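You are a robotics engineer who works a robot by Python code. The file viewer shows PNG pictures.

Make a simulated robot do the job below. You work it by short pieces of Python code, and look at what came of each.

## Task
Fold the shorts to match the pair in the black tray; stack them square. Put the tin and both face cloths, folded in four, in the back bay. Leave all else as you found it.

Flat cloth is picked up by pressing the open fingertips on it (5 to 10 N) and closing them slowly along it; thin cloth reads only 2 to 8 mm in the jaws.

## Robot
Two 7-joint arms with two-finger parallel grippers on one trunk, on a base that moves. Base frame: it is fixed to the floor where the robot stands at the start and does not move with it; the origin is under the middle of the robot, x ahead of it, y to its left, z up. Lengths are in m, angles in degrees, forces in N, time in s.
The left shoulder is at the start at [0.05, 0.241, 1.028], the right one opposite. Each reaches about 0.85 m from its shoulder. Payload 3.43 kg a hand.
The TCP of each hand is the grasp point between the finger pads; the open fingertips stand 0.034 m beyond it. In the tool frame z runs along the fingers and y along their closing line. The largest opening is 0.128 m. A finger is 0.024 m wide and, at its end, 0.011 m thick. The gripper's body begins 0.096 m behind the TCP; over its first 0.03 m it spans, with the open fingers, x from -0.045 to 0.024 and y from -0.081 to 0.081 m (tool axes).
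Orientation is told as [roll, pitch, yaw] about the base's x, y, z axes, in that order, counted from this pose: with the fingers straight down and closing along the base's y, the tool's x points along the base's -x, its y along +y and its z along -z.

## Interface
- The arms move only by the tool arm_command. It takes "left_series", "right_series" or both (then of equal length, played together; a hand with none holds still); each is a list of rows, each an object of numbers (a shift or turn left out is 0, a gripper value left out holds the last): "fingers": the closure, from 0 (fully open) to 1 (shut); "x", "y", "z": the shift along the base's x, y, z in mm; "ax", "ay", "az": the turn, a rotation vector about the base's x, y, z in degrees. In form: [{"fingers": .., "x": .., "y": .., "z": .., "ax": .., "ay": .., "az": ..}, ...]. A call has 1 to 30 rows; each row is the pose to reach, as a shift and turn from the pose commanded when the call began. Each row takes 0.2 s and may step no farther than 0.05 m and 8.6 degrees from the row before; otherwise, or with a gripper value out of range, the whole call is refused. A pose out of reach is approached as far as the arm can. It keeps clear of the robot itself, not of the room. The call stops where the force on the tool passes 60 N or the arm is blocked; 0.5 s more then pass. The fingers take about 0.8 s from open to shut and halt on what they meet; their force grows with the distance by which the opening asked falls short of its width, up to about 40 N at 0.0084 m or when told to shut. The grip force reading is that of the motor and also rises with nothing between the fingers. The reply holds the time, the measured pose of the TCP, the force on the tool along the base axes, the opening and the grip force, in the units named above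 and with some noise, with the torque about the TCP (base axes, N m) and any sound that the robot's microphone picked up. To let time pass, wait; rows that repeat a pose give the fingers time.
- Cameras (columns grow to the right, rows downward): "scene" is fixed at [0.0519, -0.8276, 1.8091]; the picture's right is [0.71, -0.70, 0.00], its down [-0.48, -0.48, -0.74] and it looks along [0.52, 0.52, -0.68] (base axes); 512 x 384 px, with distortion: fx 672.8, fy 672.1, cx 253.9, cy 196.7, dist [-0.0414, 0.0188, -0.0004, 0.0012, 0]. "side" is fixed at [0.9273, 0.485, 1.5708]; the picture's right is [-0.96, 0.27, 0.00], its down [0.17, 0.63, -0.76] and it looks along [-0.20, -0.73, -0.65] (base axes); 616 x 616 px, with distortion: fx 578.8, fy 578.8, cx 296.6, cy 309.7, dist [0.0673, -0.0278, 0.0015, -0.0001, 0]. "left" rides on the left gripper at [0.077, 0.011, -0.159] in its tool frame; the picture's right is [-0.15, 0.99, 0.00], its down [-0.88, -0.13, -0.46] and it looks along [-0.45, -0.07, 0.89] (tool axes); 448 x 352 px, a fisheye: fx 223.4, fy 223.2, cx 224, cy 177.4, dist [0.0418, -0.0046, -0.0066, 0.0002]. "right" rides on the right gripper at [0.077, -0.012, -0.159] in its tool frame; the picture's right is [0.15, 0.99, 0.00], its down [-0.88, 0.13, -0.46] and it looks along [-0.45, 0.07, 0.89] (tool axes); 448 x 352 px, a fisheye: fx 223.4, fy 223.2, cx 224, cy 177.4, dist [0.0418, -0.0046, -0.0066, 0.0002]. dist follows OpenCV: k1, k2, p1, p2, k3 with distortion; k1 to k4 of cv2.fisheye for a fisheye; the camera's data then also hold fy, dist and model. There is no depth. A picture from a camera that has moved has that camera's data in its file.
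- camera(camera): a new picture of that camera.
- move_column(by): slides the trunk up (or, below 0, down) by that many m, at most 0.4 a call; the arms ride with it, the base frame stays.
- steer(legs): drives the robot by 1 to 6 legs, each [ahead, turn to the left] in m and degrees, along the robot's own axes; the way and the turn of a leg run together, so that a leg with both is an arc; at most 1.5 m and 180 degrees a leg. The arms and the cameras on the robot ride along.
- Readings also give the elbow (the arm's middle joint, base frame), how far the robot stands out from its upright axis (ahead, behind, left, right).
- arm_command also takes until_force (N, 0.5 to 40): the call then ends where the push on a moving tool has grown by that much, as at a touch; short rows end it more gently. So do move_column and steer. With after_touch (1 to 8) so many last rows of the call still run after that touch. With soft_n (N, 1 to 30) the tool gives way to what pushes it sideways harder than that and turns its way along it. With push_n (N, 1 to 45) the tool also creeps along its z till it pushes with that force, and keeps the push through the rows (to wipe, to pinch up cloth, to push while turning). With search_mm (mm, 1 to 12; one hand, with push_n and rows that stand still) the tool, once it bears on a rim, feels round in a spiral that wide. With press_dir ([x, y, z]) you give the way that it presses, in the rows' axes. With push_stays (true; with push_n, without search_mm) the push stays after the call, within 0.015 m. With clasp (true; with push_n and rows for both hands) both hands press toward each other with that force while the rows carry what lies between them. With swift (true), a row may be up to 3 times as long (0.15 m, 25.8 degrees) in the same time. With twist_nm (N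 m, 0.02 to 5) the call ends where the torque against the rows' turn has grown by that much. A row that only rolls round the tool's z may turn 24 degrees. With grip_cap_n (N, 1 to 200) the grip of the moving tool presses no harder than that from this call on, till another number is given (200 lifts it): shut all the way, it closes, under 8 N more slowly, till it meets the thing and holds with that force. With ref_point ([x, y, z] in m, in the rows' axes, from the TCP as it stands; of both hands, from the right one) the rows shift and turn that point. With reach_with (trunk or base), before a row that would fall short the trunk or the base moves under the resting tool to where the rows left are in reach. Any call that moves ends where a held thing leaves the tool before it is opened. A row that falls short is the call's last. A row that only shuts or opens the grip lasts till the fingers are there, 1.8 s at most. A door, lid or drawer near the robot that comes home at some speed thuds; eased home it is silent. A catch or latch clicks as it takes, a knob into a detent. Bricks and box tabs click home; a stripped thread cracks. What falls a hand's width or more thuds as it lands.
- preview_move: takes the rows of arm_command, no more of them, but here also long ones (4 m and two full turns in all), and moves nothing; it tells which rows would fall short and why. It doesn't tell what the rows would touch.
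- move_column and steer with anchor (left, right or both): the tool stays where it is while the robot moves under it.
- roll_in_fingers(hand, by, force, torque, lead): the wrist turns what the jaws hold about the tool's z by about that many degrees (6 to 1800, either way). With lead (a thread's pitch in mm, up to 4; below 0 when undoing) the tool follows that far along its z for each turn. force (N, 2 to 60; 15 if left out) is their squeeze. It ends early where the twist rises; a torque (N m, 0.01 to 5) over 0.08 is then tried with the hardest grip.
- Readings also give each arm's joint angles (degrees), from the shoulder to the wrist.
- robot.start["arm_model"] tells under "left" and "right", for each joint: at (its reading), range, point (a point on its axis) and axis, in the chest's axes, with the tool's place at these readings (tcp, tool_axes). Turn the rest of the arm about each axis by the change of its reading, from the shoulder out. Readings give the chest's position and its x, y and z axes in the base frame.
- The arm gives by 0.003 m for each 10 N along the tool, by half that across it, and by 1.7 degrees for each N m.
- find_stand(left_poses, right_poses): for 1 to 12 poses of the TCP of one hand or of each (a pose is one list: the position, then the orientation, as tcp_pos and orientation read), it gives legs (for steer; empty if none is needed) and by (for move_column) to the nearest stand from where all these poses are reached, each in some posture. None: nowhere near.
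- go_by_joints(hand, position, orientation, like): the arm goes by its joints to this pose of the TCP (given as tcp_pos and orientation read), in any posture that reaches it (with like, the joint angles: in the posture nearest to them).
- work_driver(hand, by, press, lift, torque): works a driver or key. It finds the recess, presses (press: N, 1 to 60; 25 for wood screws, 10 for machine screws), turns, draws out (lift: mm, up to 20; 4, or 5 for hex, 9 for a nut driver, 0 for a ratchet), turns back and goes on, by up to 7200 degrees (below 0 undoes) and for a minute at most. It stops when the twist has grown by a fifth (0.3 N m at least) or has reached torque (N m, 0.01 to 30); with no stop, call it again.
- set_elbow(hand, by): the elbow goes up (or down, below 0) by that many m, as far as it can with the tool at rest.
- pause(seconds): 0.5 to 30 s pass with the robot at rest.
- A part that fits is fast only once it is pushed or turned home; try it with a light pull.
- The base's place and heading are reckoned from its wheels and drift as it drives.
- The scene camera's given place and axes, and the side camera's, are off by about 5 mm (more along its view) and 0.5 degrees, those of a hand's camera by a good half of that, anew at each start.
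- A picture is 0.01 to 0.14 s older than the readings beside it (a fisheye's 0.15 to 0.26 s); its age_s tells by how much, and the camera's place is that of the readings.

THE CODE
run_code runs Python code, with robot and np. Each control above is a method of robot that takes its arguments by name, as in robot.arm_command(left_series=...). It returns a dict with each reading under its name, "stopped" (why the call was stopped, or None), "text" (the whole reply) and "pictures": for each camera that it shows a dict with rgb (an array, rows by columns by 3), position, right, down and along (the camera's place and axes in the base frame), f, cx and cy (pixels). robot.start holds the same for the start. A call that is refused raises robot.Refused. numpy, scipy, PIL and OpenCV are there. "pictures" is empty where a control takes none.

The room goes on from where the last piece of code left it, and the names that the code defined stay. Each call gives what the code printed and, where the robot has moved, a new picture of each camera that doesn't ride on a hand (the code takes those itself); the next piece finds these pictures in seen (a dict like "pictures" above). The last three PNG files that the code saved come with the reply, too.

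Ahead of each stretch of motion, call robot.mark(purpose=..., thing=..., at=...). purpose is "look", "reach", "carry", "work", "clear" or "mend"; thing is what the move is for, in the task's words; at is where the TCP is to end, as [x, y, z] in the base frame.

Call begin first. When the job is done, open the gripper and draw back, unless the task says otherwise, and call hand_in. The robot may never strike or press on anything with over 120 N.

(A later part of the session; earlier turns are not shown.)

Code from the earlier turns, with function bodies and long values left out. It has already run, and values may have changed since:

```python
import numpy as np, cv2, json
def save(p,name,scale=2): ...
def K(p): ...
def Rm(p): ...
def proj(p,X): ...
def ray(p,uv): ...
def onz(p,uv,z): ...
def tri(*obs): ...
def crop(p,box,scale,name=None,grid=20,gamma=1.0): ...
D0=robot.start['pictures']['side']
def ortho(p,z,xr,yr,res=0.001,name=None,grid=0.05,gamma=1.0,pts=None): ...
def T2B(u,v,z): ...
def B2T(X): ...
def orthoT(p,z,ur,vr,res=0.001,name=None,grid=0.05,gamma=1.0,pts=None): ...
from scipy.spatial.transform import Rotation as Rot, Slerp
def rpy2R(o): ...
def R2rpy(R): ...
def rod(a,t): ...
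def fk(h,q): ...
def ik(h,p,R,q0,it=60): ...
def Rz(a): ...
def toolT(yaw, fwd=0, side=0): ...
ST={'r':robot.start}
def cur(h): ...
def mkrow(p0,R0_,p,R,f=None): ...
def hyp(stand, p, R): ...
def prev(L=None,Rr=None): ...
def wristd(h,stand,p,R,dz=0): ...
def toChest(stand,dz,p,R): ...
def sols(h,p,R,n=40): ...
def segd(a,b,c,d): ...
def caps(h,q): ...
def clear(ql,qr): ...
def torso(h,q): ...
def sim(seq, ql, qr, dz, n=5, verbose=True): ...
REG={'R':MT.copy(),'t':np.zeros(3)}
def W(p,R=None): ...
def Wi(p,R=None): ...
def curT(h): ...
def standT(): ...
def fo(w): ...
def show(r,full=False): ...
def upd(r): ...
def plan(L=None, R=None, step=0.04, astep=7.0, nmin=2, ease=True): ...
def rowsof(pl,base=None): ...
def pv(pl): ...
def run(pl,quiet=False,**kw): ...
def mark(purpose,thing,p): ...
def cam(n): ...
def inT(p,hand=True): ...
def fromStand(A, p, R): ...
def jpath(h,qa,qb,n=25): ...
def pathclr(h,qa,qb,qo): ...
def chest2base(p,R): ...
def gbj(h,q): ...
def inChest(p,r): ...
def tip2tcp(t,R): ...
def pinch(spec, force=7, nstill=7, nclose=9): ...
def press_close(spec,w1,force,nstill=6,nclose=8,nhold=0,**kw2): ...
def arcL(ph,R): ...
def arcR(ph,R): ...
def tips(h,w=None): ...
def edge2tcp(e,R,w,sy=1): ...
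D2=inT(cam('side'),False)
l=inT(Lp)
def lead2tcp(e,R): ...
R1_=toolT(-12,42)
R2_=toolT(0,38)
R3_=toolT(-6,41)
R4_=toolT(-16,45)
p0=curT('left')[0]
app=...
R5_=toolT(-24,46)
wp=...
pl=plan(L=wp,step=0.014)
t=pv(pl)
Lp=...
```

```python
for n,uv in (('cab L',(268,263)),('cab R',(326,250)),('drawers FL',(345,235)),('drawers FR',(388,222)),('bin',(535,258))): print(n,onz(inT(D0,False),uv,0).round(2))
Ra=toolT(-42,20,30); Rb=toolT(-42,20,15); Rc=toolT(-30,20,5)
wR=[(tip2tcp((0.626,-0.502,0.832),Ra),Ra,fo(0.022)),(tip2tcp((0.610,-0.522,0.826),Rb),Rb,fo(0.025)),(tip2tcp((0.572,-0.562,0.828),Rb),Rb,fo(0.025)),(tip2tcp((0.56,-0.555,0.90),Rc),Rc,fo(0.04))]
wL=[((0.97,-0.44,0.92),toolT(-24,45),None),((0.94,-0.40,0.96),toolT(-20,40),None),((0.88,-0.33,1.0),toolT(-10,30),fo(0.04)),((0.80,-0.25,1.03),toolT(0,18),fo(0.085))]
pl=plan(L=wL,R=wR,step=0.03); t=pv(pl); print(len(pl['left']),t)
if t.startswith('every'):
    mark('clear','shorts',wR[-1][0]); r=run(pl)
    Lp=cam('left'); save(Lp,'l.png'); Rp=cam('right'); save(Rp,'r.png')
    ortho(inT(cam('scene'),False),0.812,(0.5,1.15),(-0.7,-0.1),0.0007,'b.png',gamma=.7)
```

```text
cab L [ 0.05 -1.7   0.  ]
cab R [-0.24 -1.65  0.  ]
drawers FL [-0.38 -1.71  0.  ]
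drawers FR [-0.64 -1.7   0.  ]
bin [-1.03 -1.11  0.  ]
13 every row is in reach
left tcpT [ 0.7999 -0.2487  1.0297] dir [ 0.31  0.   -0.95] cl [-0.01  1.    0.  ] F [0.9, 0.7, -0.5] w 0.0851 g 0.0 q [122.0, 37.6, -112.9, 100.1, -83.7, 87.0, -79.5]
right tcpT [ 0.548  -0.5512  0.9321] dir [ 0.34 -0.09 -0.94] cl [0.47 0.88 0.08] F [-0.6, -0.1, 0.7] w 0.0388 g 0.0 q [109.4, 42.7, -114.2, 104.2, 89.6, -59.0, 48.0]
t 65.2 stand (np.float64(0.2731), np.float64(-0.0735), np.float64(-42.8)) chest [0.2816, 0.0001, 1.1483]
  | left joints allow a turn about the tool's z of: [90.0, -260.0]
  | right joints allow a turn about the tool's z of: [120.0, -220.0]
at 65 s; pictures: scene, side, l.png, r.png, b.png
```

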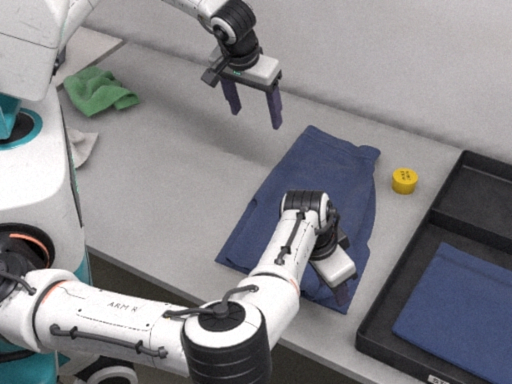

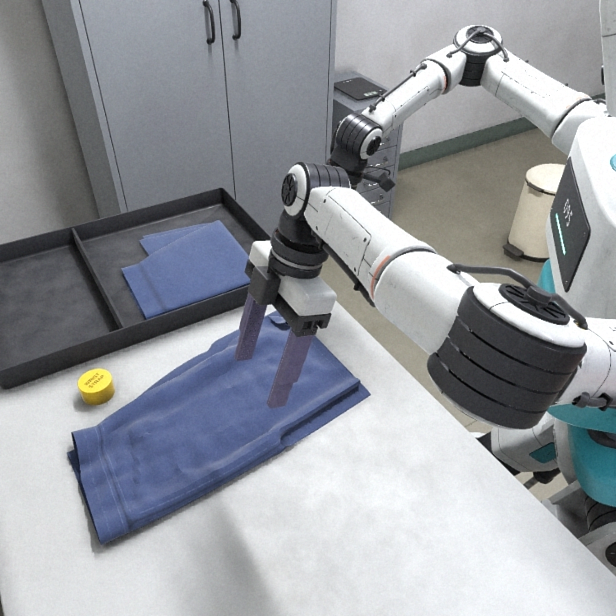

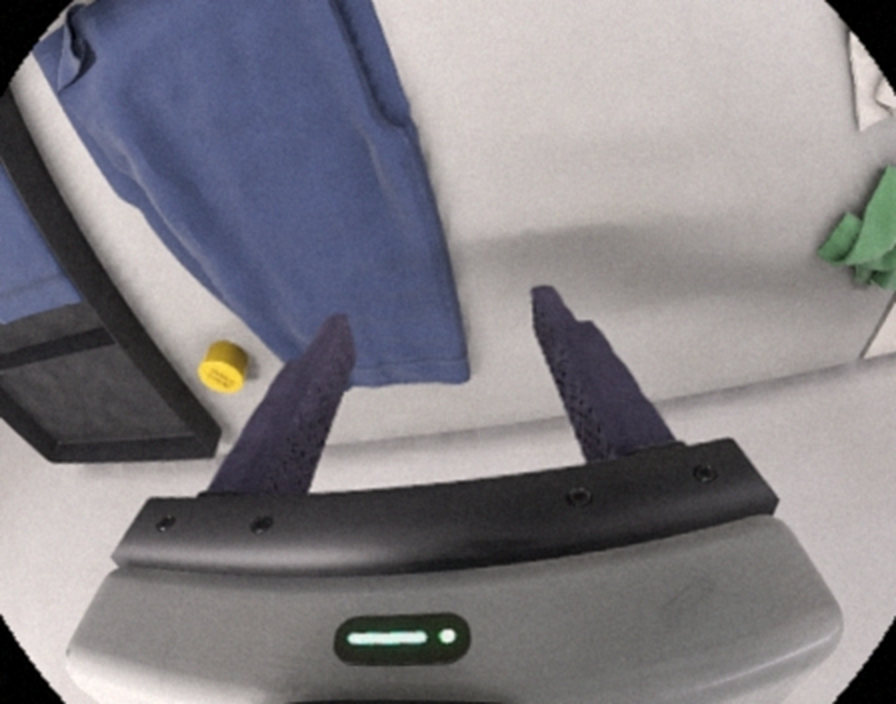

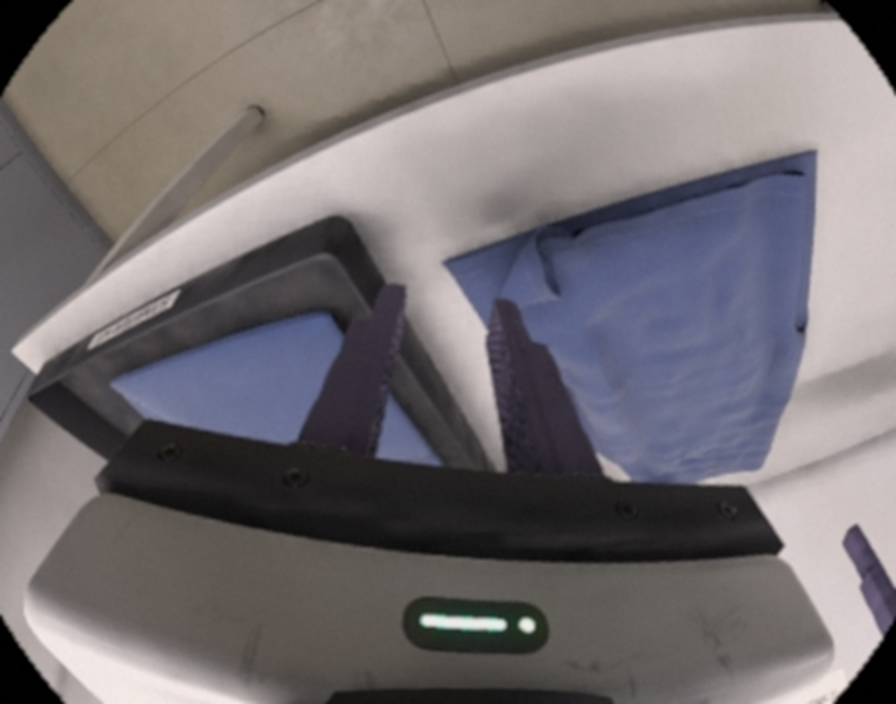

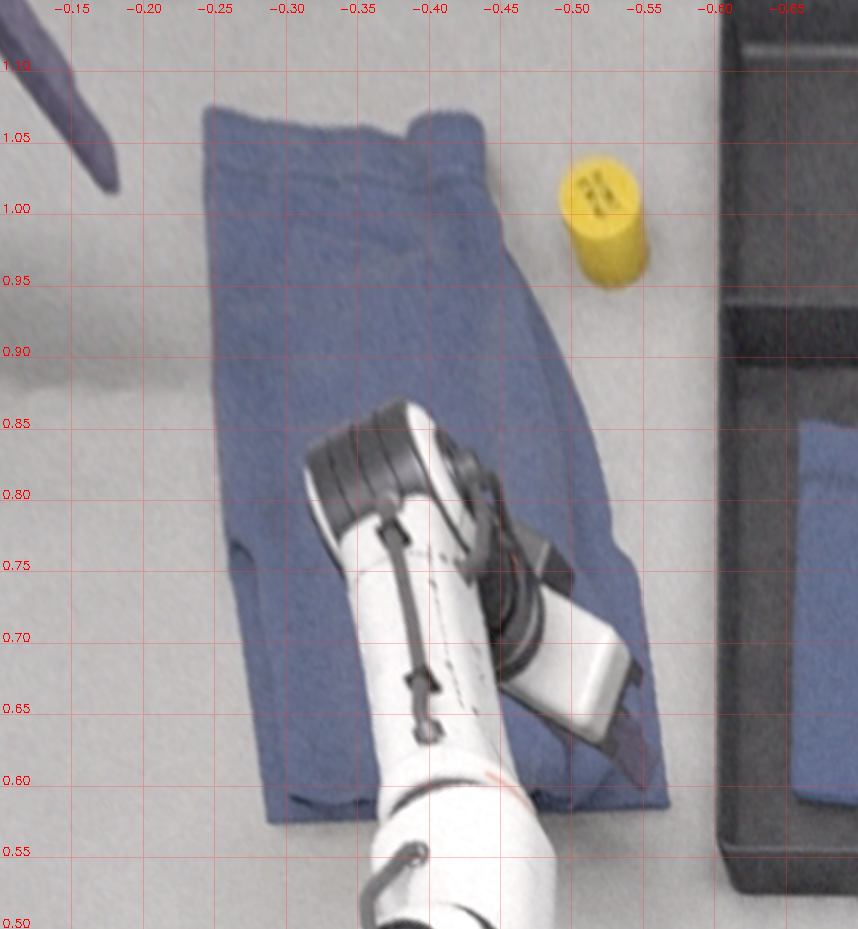

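```python
l=inT(Lp); rr_=inT(Rp); D2=inT(cam('side'),False)
ortho(rr_,0.813,(0.54,0.80),(-0.62,-0.26),0.0004,'a.png',gamma=.6,grid=0.02)
ortho(l,0.813,(0.54,0.80),(-0.62,-0.26),0.0004,'b.png',gamma=.6,grid=0.02)
crop(D2,(220,280,340,380),8,'c.png',gamma=.6)
print(tri((rr_,(279.5,148.5)),(l,(46,31))))
```

```text
(array([ 0.64309582, -0.49919572,  0.81849366]), [0.0, 0.0])
at 65 s; pictures: a.png, b.png, c.png
```

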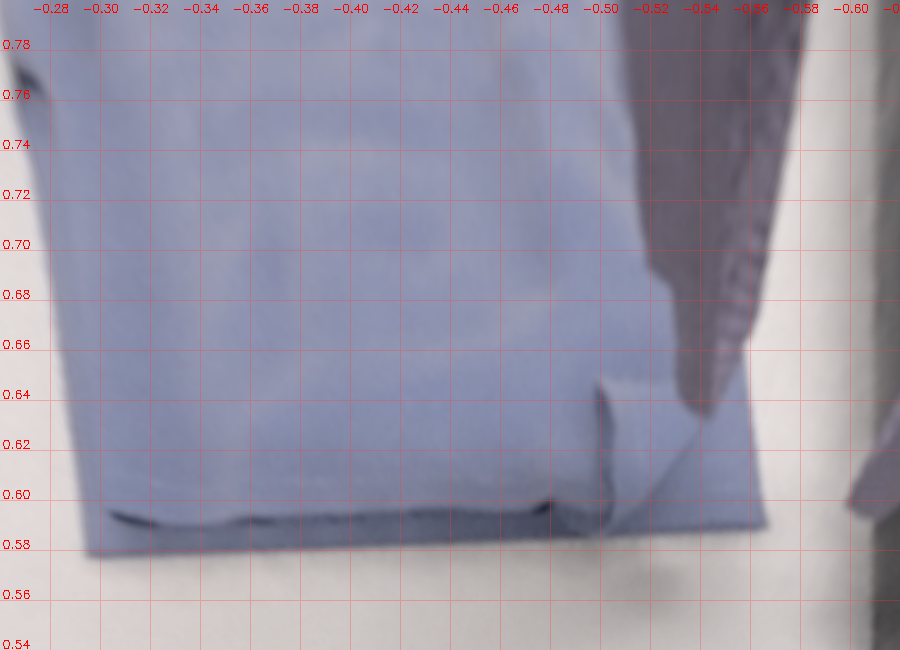

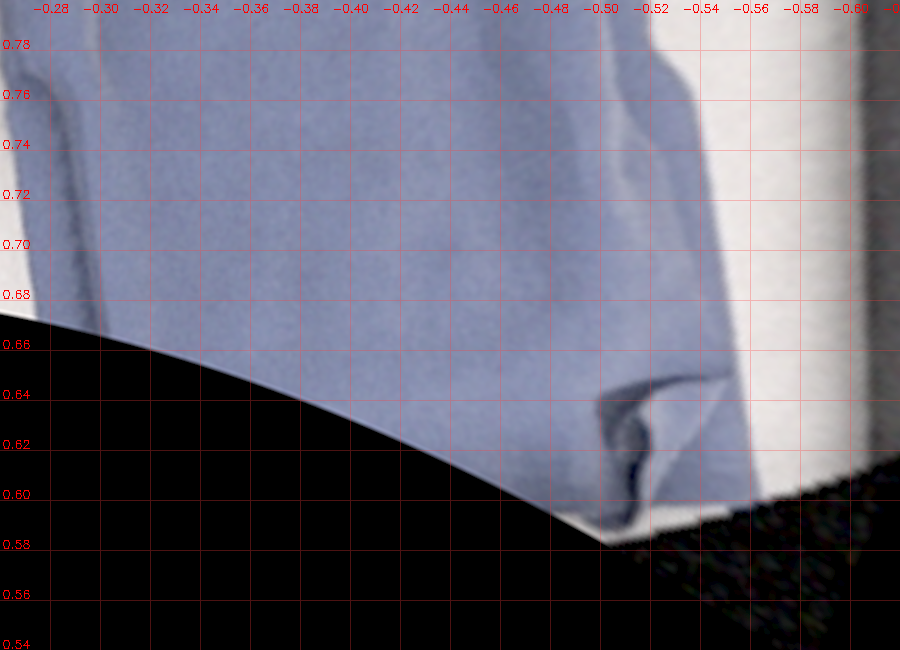

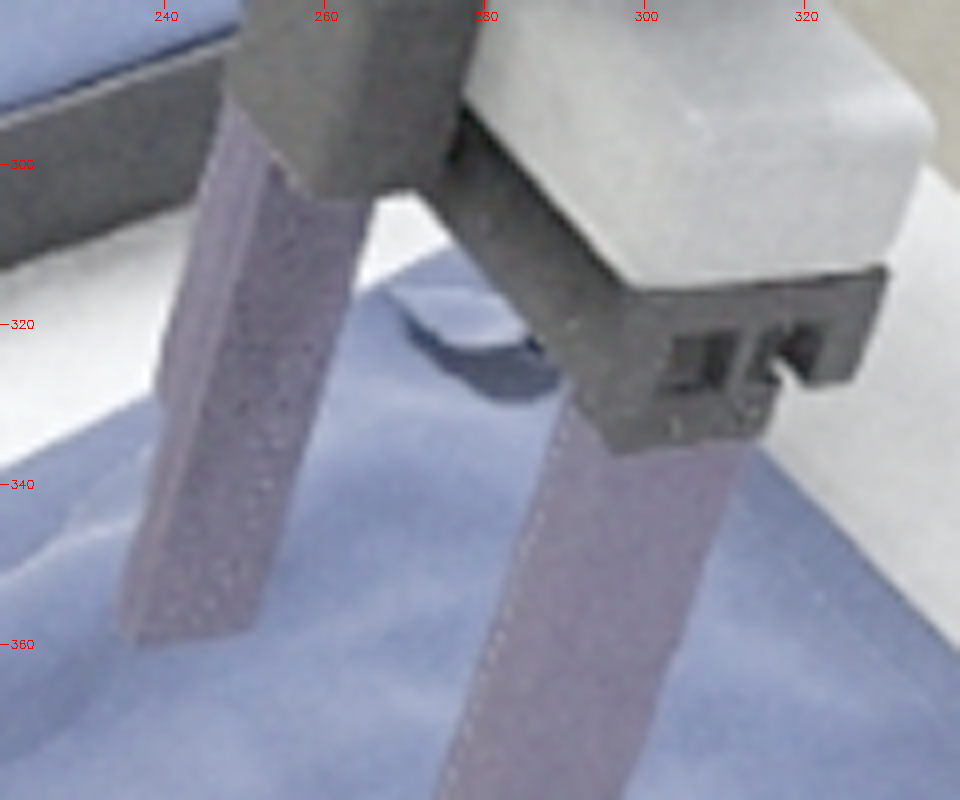

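```python
Ra=toolT(-43,16)
def leadR(u,v,z): return lead2tcp((u,v,z),Ra)+Ra@np.array([0.010,0,0])*np.array([1,1,0])
app=[(leadR(0.62,-0.515,0.875),toolT(-38,18),0.95),(leadR(0.655,-0.487,0.845),Ra,1.0),(leadR(0.656,-0.486,0.809),Ra,1.0)]
pl=plan(R=app,step=0.025); t=pv(pl); print(len(pl['right']),t)
if t.startswith('every'):
    mark('mend','shorts',leadR(0.58,-0.565,0.86)); r=run(pl,quiet=True)
    wp=[(leadR(0.630,-0.515,0.809),Ra),(leadR(0.605,-0.543,0.8125),Ra),(leadR(0.580,-0.568,0.818),Ra),(leadR(0.572,-0.560,0.885),Ra)]
    pl=plan(R=wp,step=0.014); print(pv(pl)); r=run(pl)
    Lp=cam('left'); Rp=cam('right'); save(Rp,'r.png')
    ortho(inT(Lp),0.813,(0.54,1.1),(-0.62,-0.2),0.0006,'b.png',gamma=.6,grid=0.05)
```

```text
9 every row is in reach
every row is in reach
left tcpT [ 0.7999 -0.2495  1.0299] dir [ 0.31  0.   -0.95] cl [-0.  1.  0.] F [0.7, 1.1, -0.9] w 0.0851 g 0.0 q [121.9, 37.5, -112.9, 99.9, -83.7, 87.0, -79.6]
right tcpT [ 0.5733 -0.548   0.922 ] dir [ 0.2  -0.19 -0.96] cl [0.69 0.73 0.  ] F [-0.1, 0.1, 1.1] w 0.0 g 28.5 q [109.6, 30.3, -116.6, 95.4, 90.9, -65.2, 64.8]
t 71.0 stand (np.float64(0.2731), np.float64(-0.0735), np.float64(-42.8)) chest [0.2817, 0.0, 1.1484]
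  | right joints allow a turn about the tool's z of: [110.0, -230.0]
at 71 s; pictures: scene, side, r.png, b.png
```

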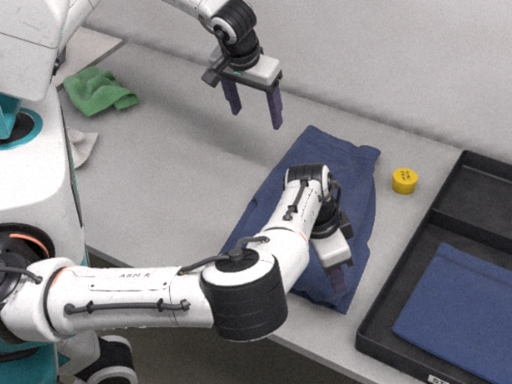

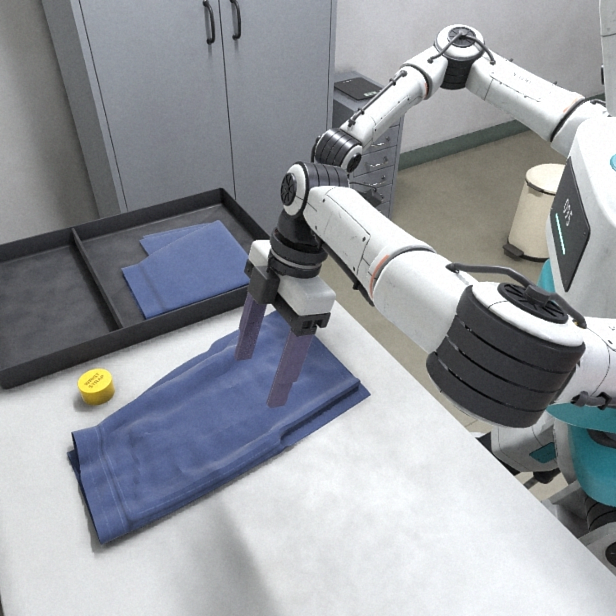

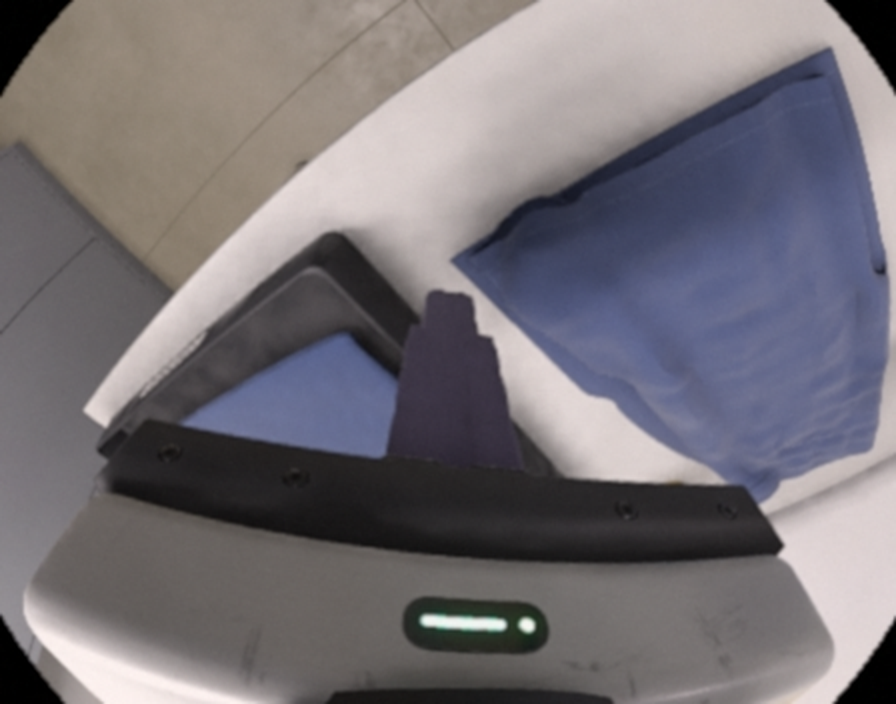

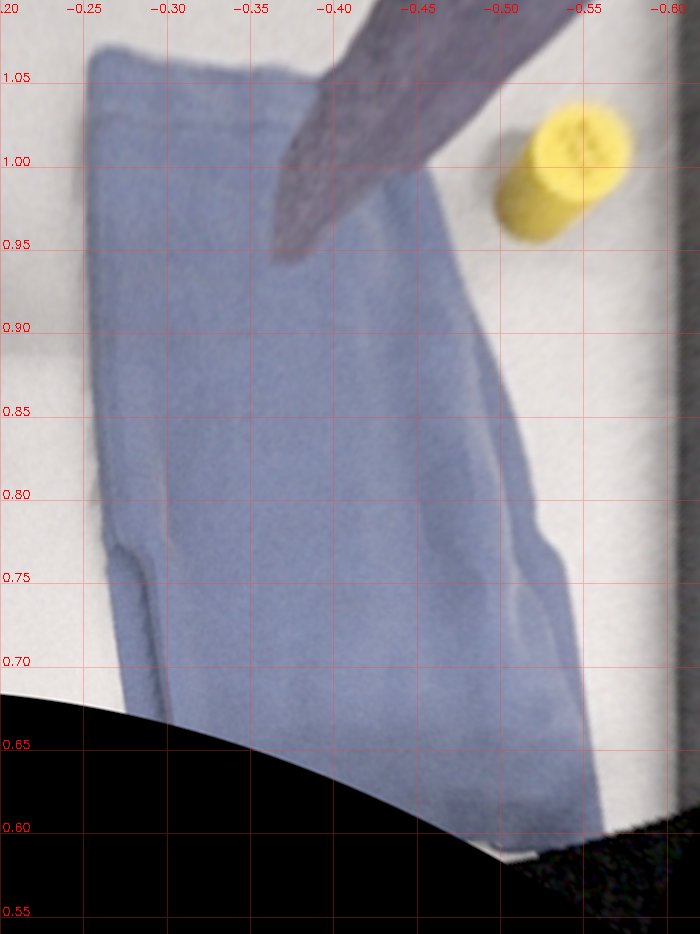

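```python
def Ry(a): return Rot.from_euler('y',a,degrees=True).as_matrix()
PL=toolT(91.5,-9); PR=toolT(91.5,11)
def pair(uc,vc,z,lean,yaw=0,half=0.084):
    M=Rz(yaw); out=[]
    for s,R0_ in ((1,PL),(-1,PR)):
        R_=M@Ry(-lean)@Rz(-1.5)@R0_; out.append((tip2tcp(np.array([uc,vc,z])+M@np.array([0,s*half,0]),R_),R_))
    return tuple(out)
P=(0.255,-0.56,15); Q=(0.16,-0.555,-20)
seq=[(standT(),curT('left'),curT('right')),(P,)+pair(0.76,-0.39,0.95,0,1.5),(P,)+pair(0.788,-0.39,0.806,0,1.5),(P,)+pair(0.788,-0.40,0.95,8,1.5),(P,)+pair(0.788,-0.42,1.10,22,1.5),
 (Q,)+pair(0.83,-0.79,1.10,42,-2),(Q,)+pair(0.86,-0.79,1.04,48,-2),(Q,)+pair(0.74,-0.79,0.94,48,-2),(Q,)+pair(0.62,-0.79,0.83,48,-2),(Q,)+pair(0.55,-0.79,0.91,45,-2)]
sim(seq,ST['r']['left_joint angles'],ST['r']['right_joint angles'],0.12)
a,b=pair(0.76,-0.39,0.95,0,1.5)
pl=plan(L=[(*fromStand(P,*a),fo(0.085))],R=[(*fromStand(P,*b),fo(0.085))]); print(len(pl['left']),pv(pl))
```

```text
L [ 122.   38. -113.  100.  -84.   87.  -79.] 0.000 0.211 | R [ 110.   30. -117.   96.   91.  -65.   65.] 0.000 0.219 | clr (np.float64(0.198), 3, 3)
L [ 107.   24. -107.   70.  -64.   82.  -61.] 0.000 0.219 | R [ 107.   23. -103.   85.  109.  -76.  -18.] 0.000 0.212 | clr (np.float64(0.083), 4, 2)
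L [  92.   17. -111.   59.  -69.   70.  -67.] 0.000 0.213 | R [  93.   20. -109.   77.  101.  -63.  -23.] 0.000 0.219 | clr (np.float64(0.083), 4, 2)
L [ 108.   24. -107.   74.  -68.   74.  -59.] 0.000 0.22 | R [ 109.   25. -105.   89.  103.  -71.  -16.] 0.000 0.211 | clr (np.float64(0.083), 4, 2)
L [ 122.   28. -102.   82.  -69.   75.  -52.] 0.000 0.208 | R [ 125.   29. -100.   95.  102.  -80.  -13.] 0.000 0.184 | clr (np.float64(0.083), 4, 2)
L [ 124.   15. -115.   76.  -94.   65.  -12.] 0.000 0.178 | R [107.  21. -93.  56. 100. -58. -76.] 0.000 0.211 | clr (np.float64(0.076), 4, 2)
L [ 119.   14. -121.   80. -107.   57.   -1.] 0.000 0.183 | R [100.  21. -95.  59.  94. -44. -74.] 0.000 0.219 | clr (np.float64(0.083), 4, 2)
L [ 117.   11. -125.  105. -124.   65.   31.] 0.000 0.158 | R [  98.   43. -106.   98.   66.  -35.  -43.] 0.000 0.244 | clr (np.float64(0.083), 4, 2)
L [ 103.   -3. -129.  114. -135.   80.   56.] 0.000 0.077 | R [  80.   59. -106.  118.   29.  -34.  -21.] 0.000 0.192 | clr (np.float64(0.083), 4, 2)
L [ 112.   -3. -114.  123. -119.   88.   55.] 0.000 0.021 | R [  95.   72. -107.  136.   49.  -43.  -32.] 0.000 0.155 | clr (np.float64(0.083), 4, 2)
14 every row is in reach
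at 71 s; pictures: scene, side
```

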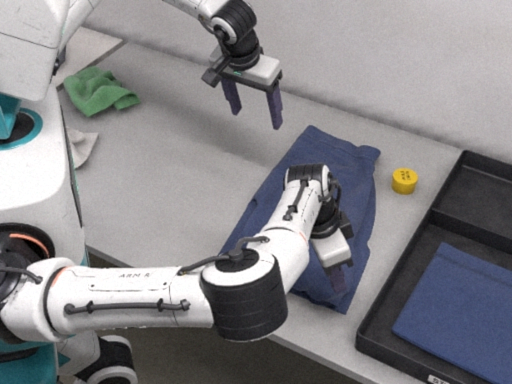

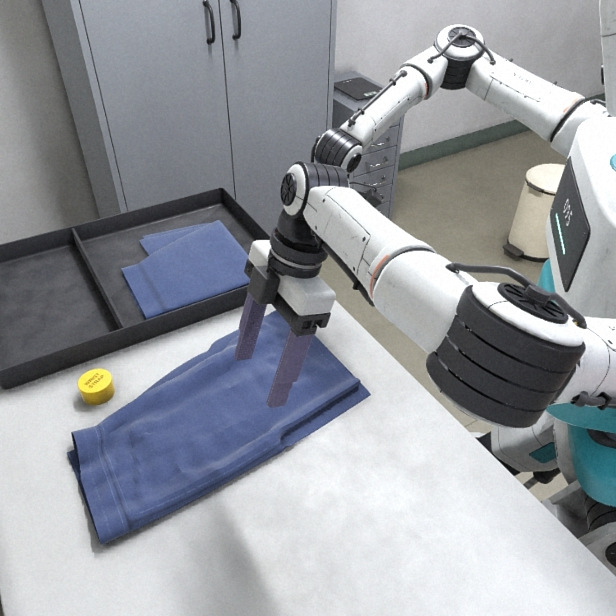

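```python
def predict(legs,s=None):
    u,v,h=standT() if s is None else s
    for d,t in legs:
        a=np.radians(h); b=np.radians(t)
        if abs(b)<1e-6: u+=d*np.cos(a); v+=d*np.sin(a)
        else: u+=d/b*(np.sin(a+b)-np.sin(a)); v+=-d/b*(np.cos(a+b)-np.cos(a))
        h+=t; print('  ->',round(u,3),round(v,3),round(h,1))
    return u,v,h
legs=[[-0.07,-49],[0.515,0],[0.035,107]]
predict(legs)
mark('reach','shorts',pair(0.76,-0.39,0.95,0,1.5)[1][0])
run(pl,quiet=True)
r=upd(robot.steer(legs=legs)); show(r)
Lp=cam('left'); Rp=cam('right'); save(Lp,'l.png'); save(Rp,'r.png')
```

```text
-> 0.247 -0.011 -91.8
  -> 0.231 -0.526 -91.8
  -> 0.254 -0.544 15.2
left tcpT [ 0.7559 -0.2876  0.9833] dir [ 0.01 -0.16 -0.99] cl [-1.   -0.04 -0.  ] F [1.8, 0.0, 0.2] w 0.0851 g 0.0 q [106.2, 23.5, -105.4, 69.2, -65.0, 82.8, -61.2]
right tcpT [ 0.7631 -0.4669  0.9827] dir [-0.01  0.19 -0.98] cl [-1.   -0.05 -0.  ] F [0.3, -1.1, 1.3] w 0.0853 g 0.1 q [106.4, 23.7, -101.5, 84.8, 108.7, -76.1, -17.9]
t 84.0 stand (np.float64(0.2496), np.float64(-0.5563), np.float64(15.8)) chest [0.3881, -0.4722, 1.1478]
at 84 s; pictures: scene, side, l.png, r.png
```

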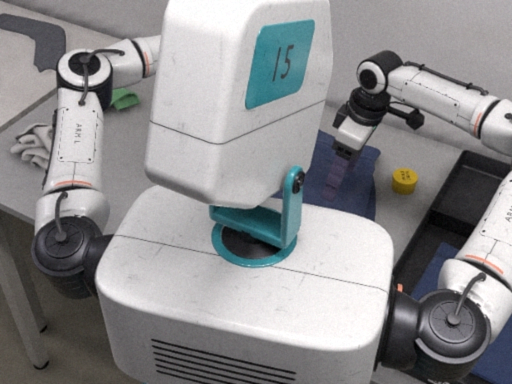

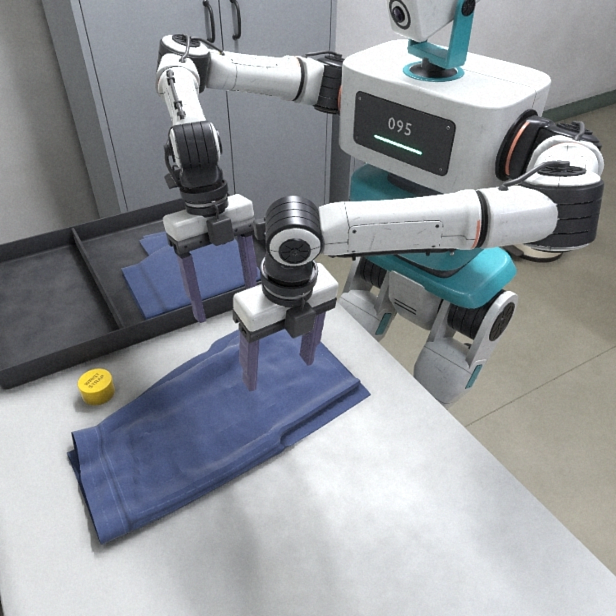

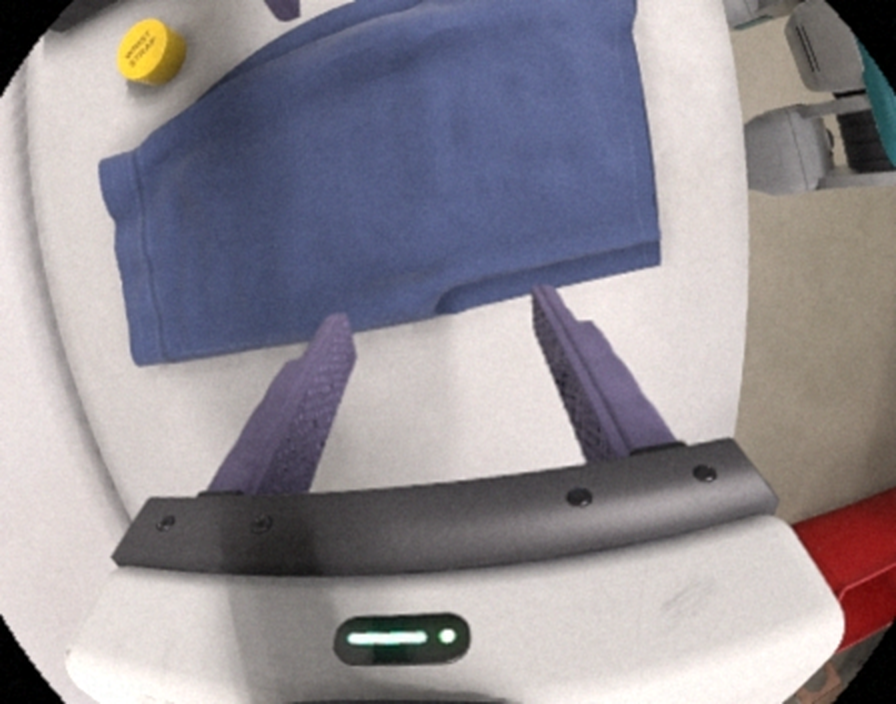

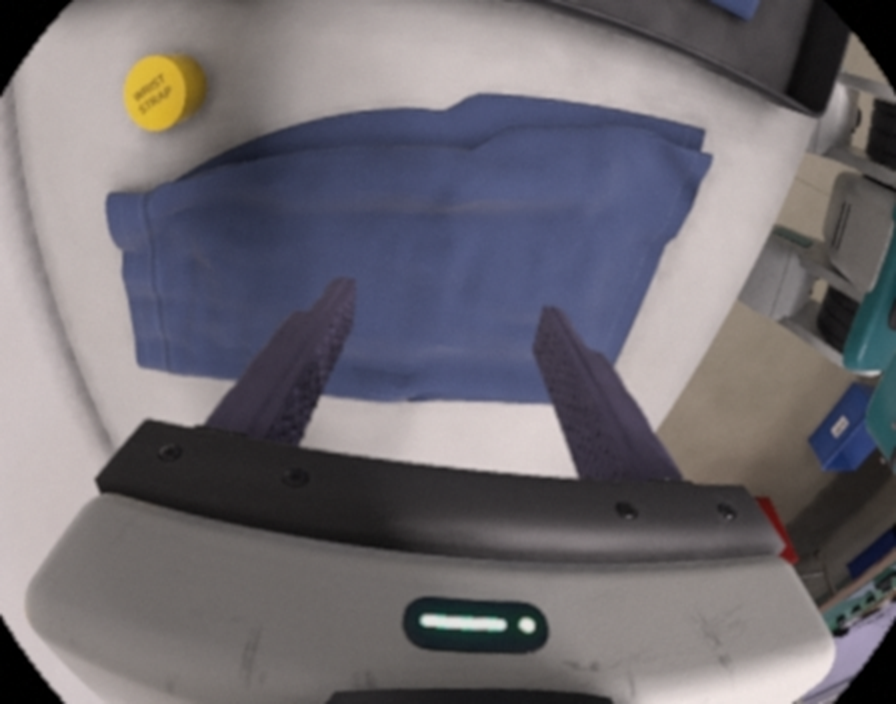

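```python
l=inT(Lp); rr_=inT(Rp); D2=inT(cam('side'),False)
ortho(rr_,0.806,(0.45,1.2),(-0.72,-0.15),0.0008,'a.png',gamma=.6)
ortho(l,0.806,(0.45,1.2),(-0.72,-0.15),0.0008,'b.png',gamma=.6)
crop(D2,(50,280,390,570),3.4,'c.png',gamma=.7)
def ymask(p):
    h=cv2.cvtColor(p['rgb'],cv2.COLOR_RGB2HSV); return (h[...,0]>17)&(h[...,0]<35)&(h[...,1]>130)&(h[...,2]>90)
print('tin top', tri((rr_,(77,46.5)),(l,(70.5,24.5))))
for h in ('left','right'):
    for t in tips(h): print(h,t.round(3),proj(D2,t).round(1))
```

```text
tin top (array([ 0.994244  , -0.52857258,  0.82548218]), [0.0012, 0.0012])
left [ 0.714 -0.307  0.952] [[292.2 352.8]]
left [ 0.713 -0.283  0.948] [[300.7 364.2]]
left [ 0.799 -0.303  0.952] [[242.5 375.1]]
left [ 0.798 -0.279  0.948] [[250.5 387.3]]
right [ 0.721 -0.474  0.947] [[239.9 295.8]]
right [ 0.72  -0.451  0.952] [[246.5 301.2]]
right [ 0.806 -0.47   0.947] [[193.9 313.6]]
right [ 0.805 -0.447  0.952] [[199.9 319.6]]
at 84 s; pictures: a.png, b.png, c.png
```

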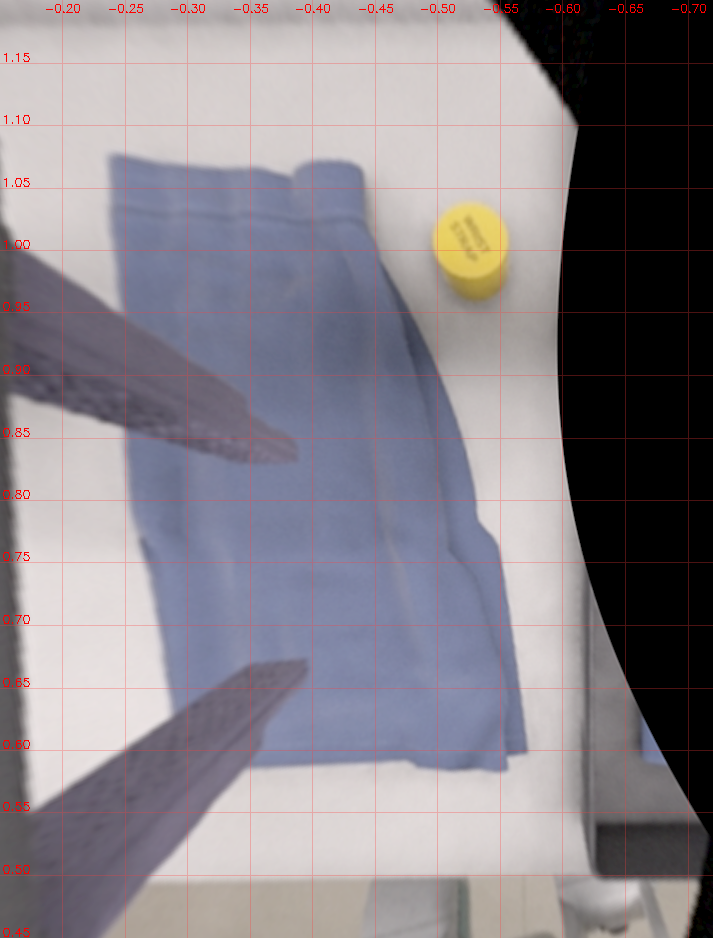

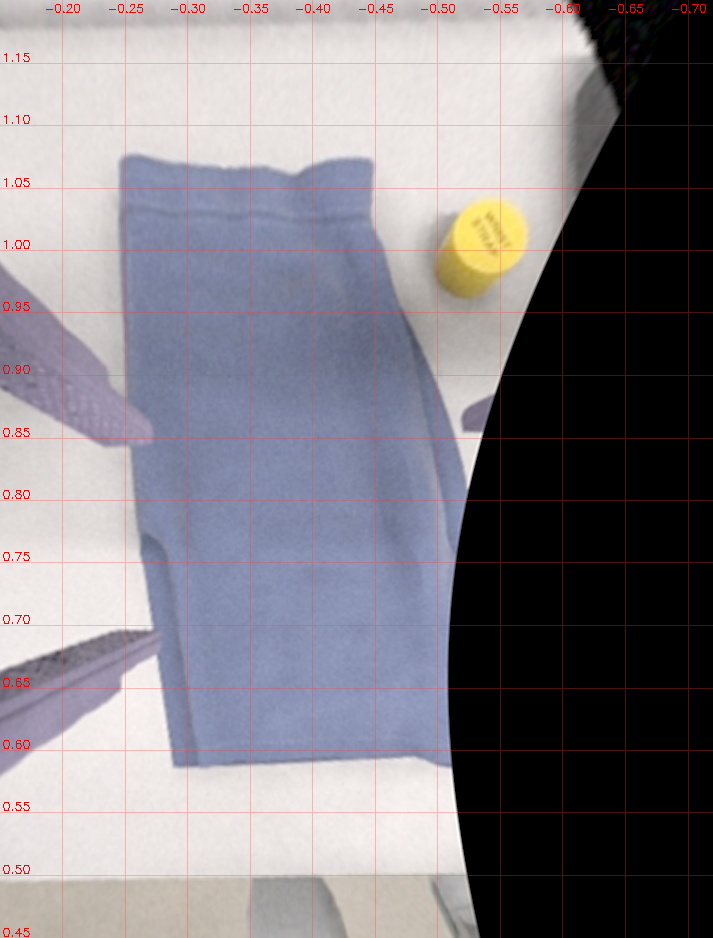

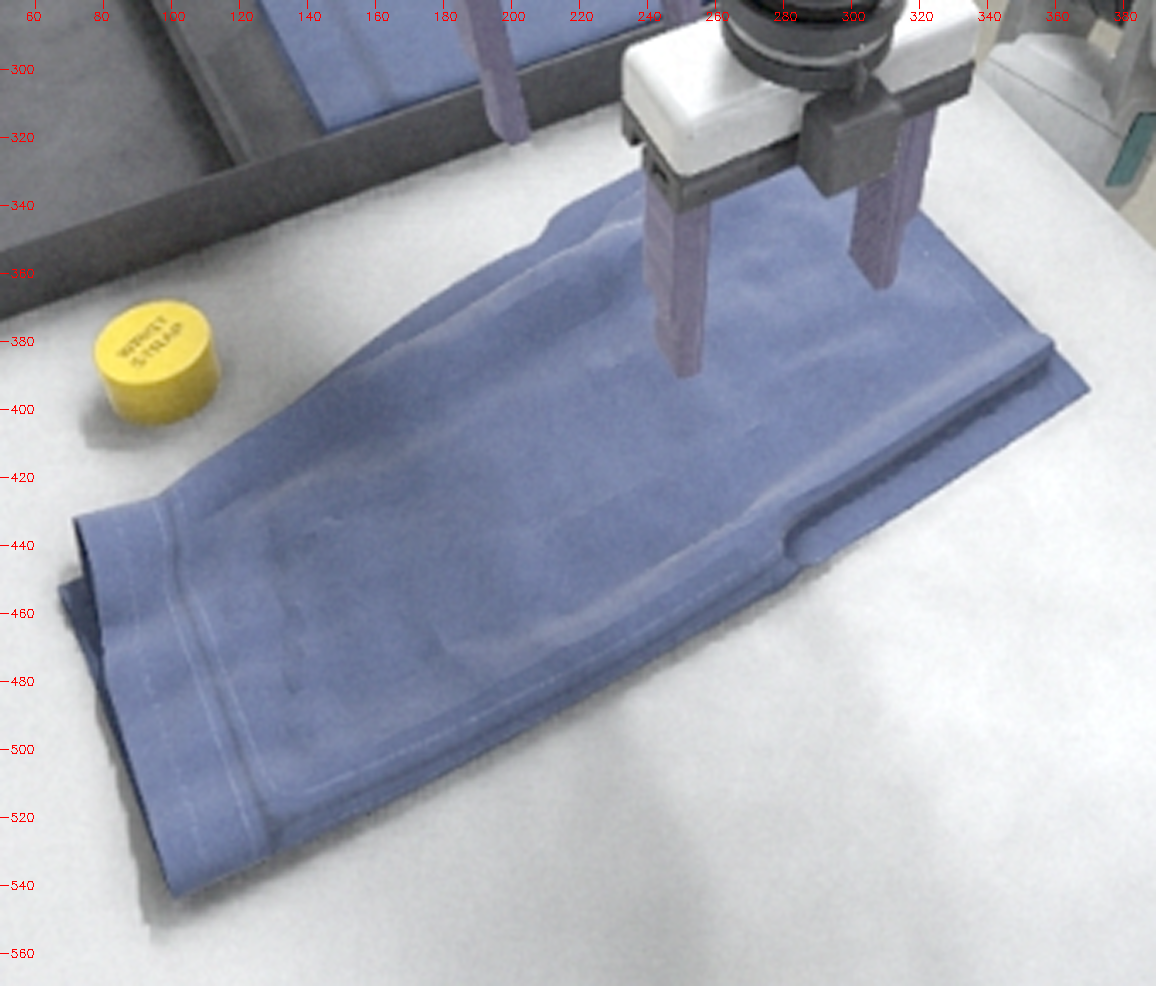

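```python
REG['t']=REG['t']+REG['R']@np.array([0.009,-0.003,0])
a,b=pair(0.788,-0.388,0.819,0,1.5,0.082)
pl=plan(L=[(a[0]+[0,0,0.04],a[1]),a],R=[(b[0]+[0,0,0.04],b[1]),b],step=0.03); t=pv(pl); print(t)
if t.startswith('every'):
    mark('reach','shorts',b[0]-[0,0,0.014]); run(pl)
    r=press_close({'left':(0,0,0),'right':(0,0,0)},0.04,11,nstill=8,nclose=11)
    Lp=cam('left'); Rp=cam('right'); save(Lp,'l.png'); save(Rp,'r.png')
    crop(cam('side'),(130,300,390,520),4.5,'c.png',gamma=.7)
```

```text
every row is in reach
left tcpT [ 0.7857 -0.3007  0.8522] dir [ 0.01 -0.16 -0.99] cl [-1.   -0.03  0.  ] F [1.0, -0.3, -0.3] w 0.0851 g 0.0 q [91.3, 13.7, -107.6, 53.7, -69.8, 73.3, -68.0]
right tcpT [ 0.7899 -0.4765  0.8521] dir [-0.01  0.19 -0.98] cl [-1.   -0.03  0.  ] F [1.9, -0.4, 2.2] w 0.0853 g 0.1 q [92.9, 22.8, -106.7, 77.4, 100.9, -65.3, -23.5]
t 85.8 stand (np.float64(0.2406), np.float64(-0.5533), np.float64(15.8)) chest [0.3879, -0.4723, 1.1479]
  | left joints allow a turn about the tool's z of: [100.0, -250.0]
  | right joints allow a turn about the tool's z of: [200.0, -150.0]
left tcpT [ 0.7858 -0.301   0.839 ] dir [ 0.01 -0.16 -0.99] cl [-1.   -0.03 -0.01] F [2.8, 0.5, 10.7] w 0.04 g 1.7 q [89.9, 13.4, -107.8, 53.2, -70.6, 71.8, -68.4]
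right tcpT [ 0.7892 -0.4758  0.8398] dir [-0.    0.19 -0.98] cl [-1.   -0.02 -0.  ] F [-1.1, -2.3, 10.1] w 0.0398 g 2.7 q [91.3, 22.3, -106.8, 76.7, 99.6, -64.4, -23.4]
t 90.1 stand (np.float64(0.2406), np.float64(-0.5533), np.float64(15.8)) chest [0.3865, -0.4731, 1.1479]
  | left joints allow a turn about the tool's z of: [100.0, -250.0]
  | right joints allow a turn about the tool's z of: [200.0, -140.0]
at 90 s; pictures: scene, side, l.png, r.png, c.png
```

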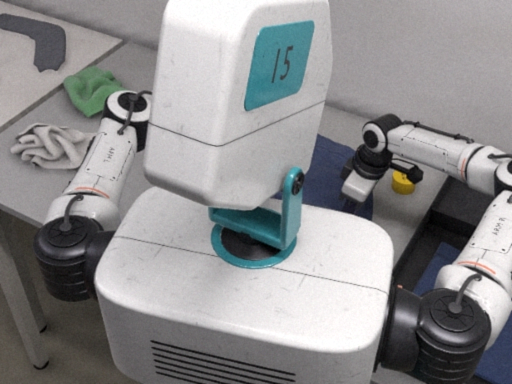

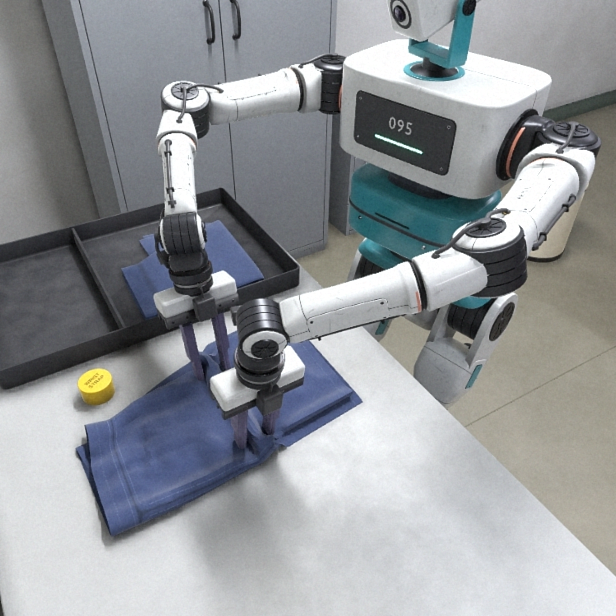

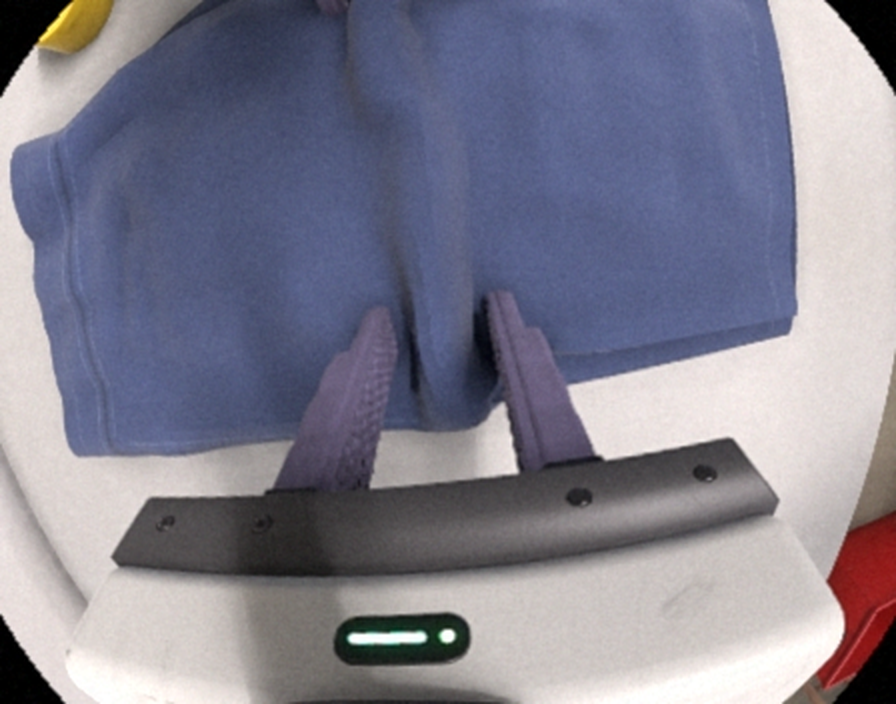

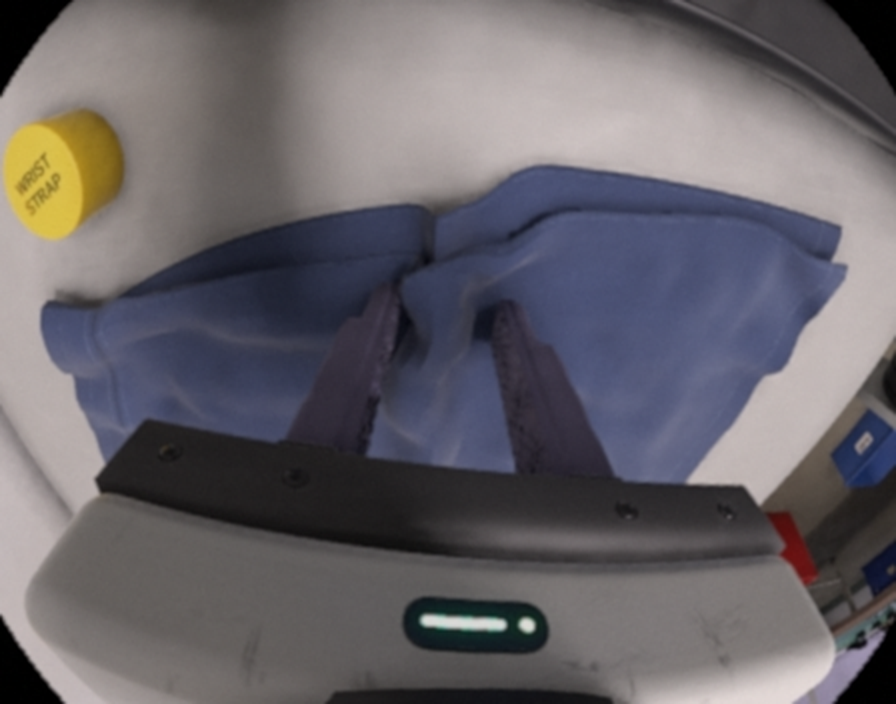

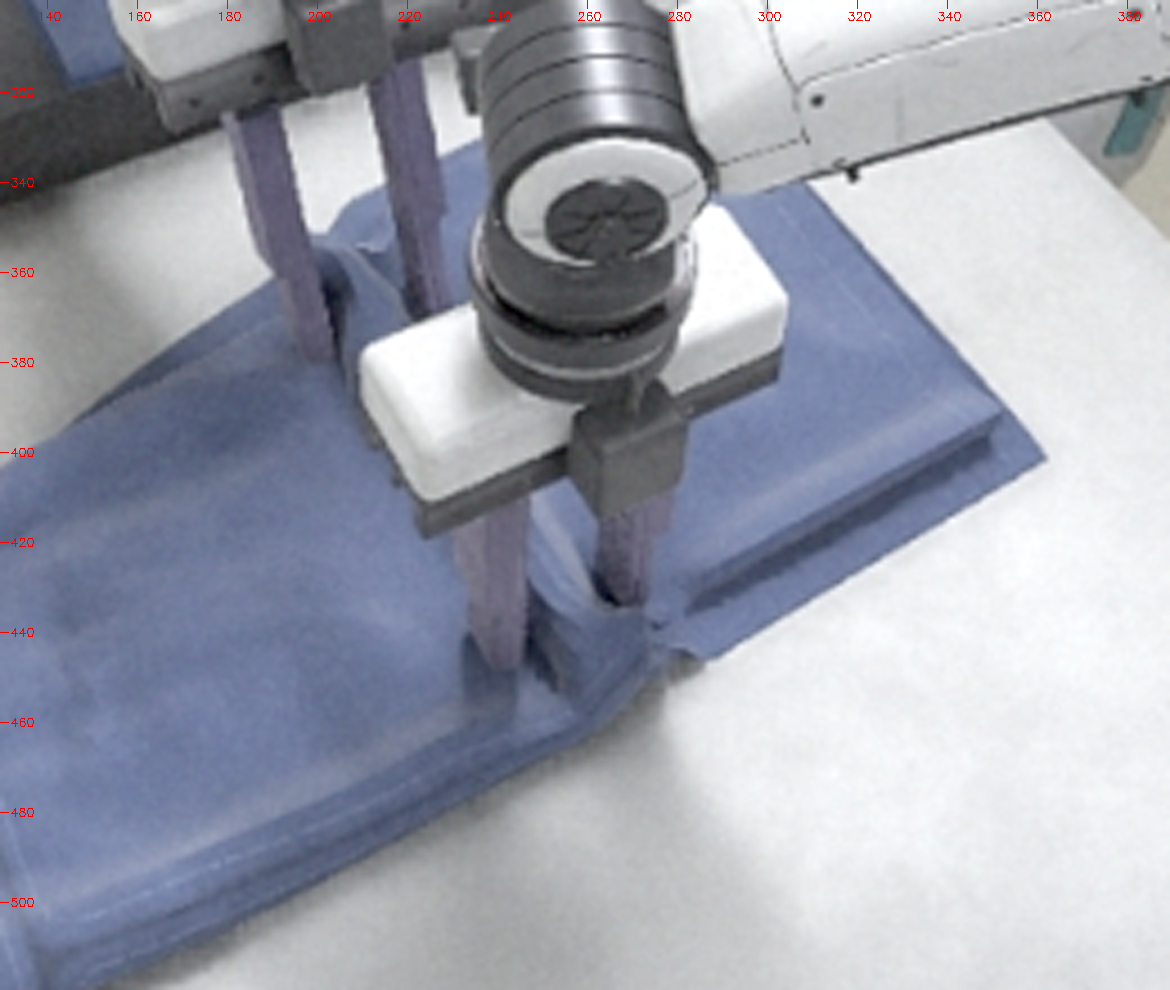

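```python
r=press_close({'left':(0,0,0),'right':(0,0,0)},0.0,11,nstill=1,nclose=10,nhold=1)
Lp=cam('left'); Rp=cam('right'); crop(Lp,(120,60,330,240),4.5,'l.png',gamma=.7); crop(Rp,(120,60,330,240),4.5,'r.png',gamma=.7)
crop(cam('side'),(130,300,390,520),4.5,'c.png',gamma=.7)
```

```text
left tcpT [ 0.7849 -0.3013  0.8389] dir [ 0.01 -0.15 -0.99] cl [-1.   -0.03 -0.  ] F [-2.8, -1.2, 12.1] w 0.0139 g 25.4 q [89.8, 13.1, -107.8, 52.9, -70.6, 72.3, -68.3]
right tcpT [ 0.791  -0.4755  0.8416] dir [ 0.    0.2  -0.98] cl [-1.   -0.03 -0.01] F [1.8, 1.2, 10.2] w 0.0095 g 39.9 q [91.2, 22.7, -106.3, 76.9, 99.1, -64.2, -23.5]
t 94.5 stand (np.float64(0.2406), np.float64(-0.5533), np.float64(15.8)) chest [0.3864, -0.4732, 1.1479]
  | left joints allow a turn about the tool's z of: [100.0, -250.0]
  | right joints allow a turn about the tool's z of: [200.0, -140.0]
at 94 s; pictures: scene, side, l.png, r.png, c.png
```

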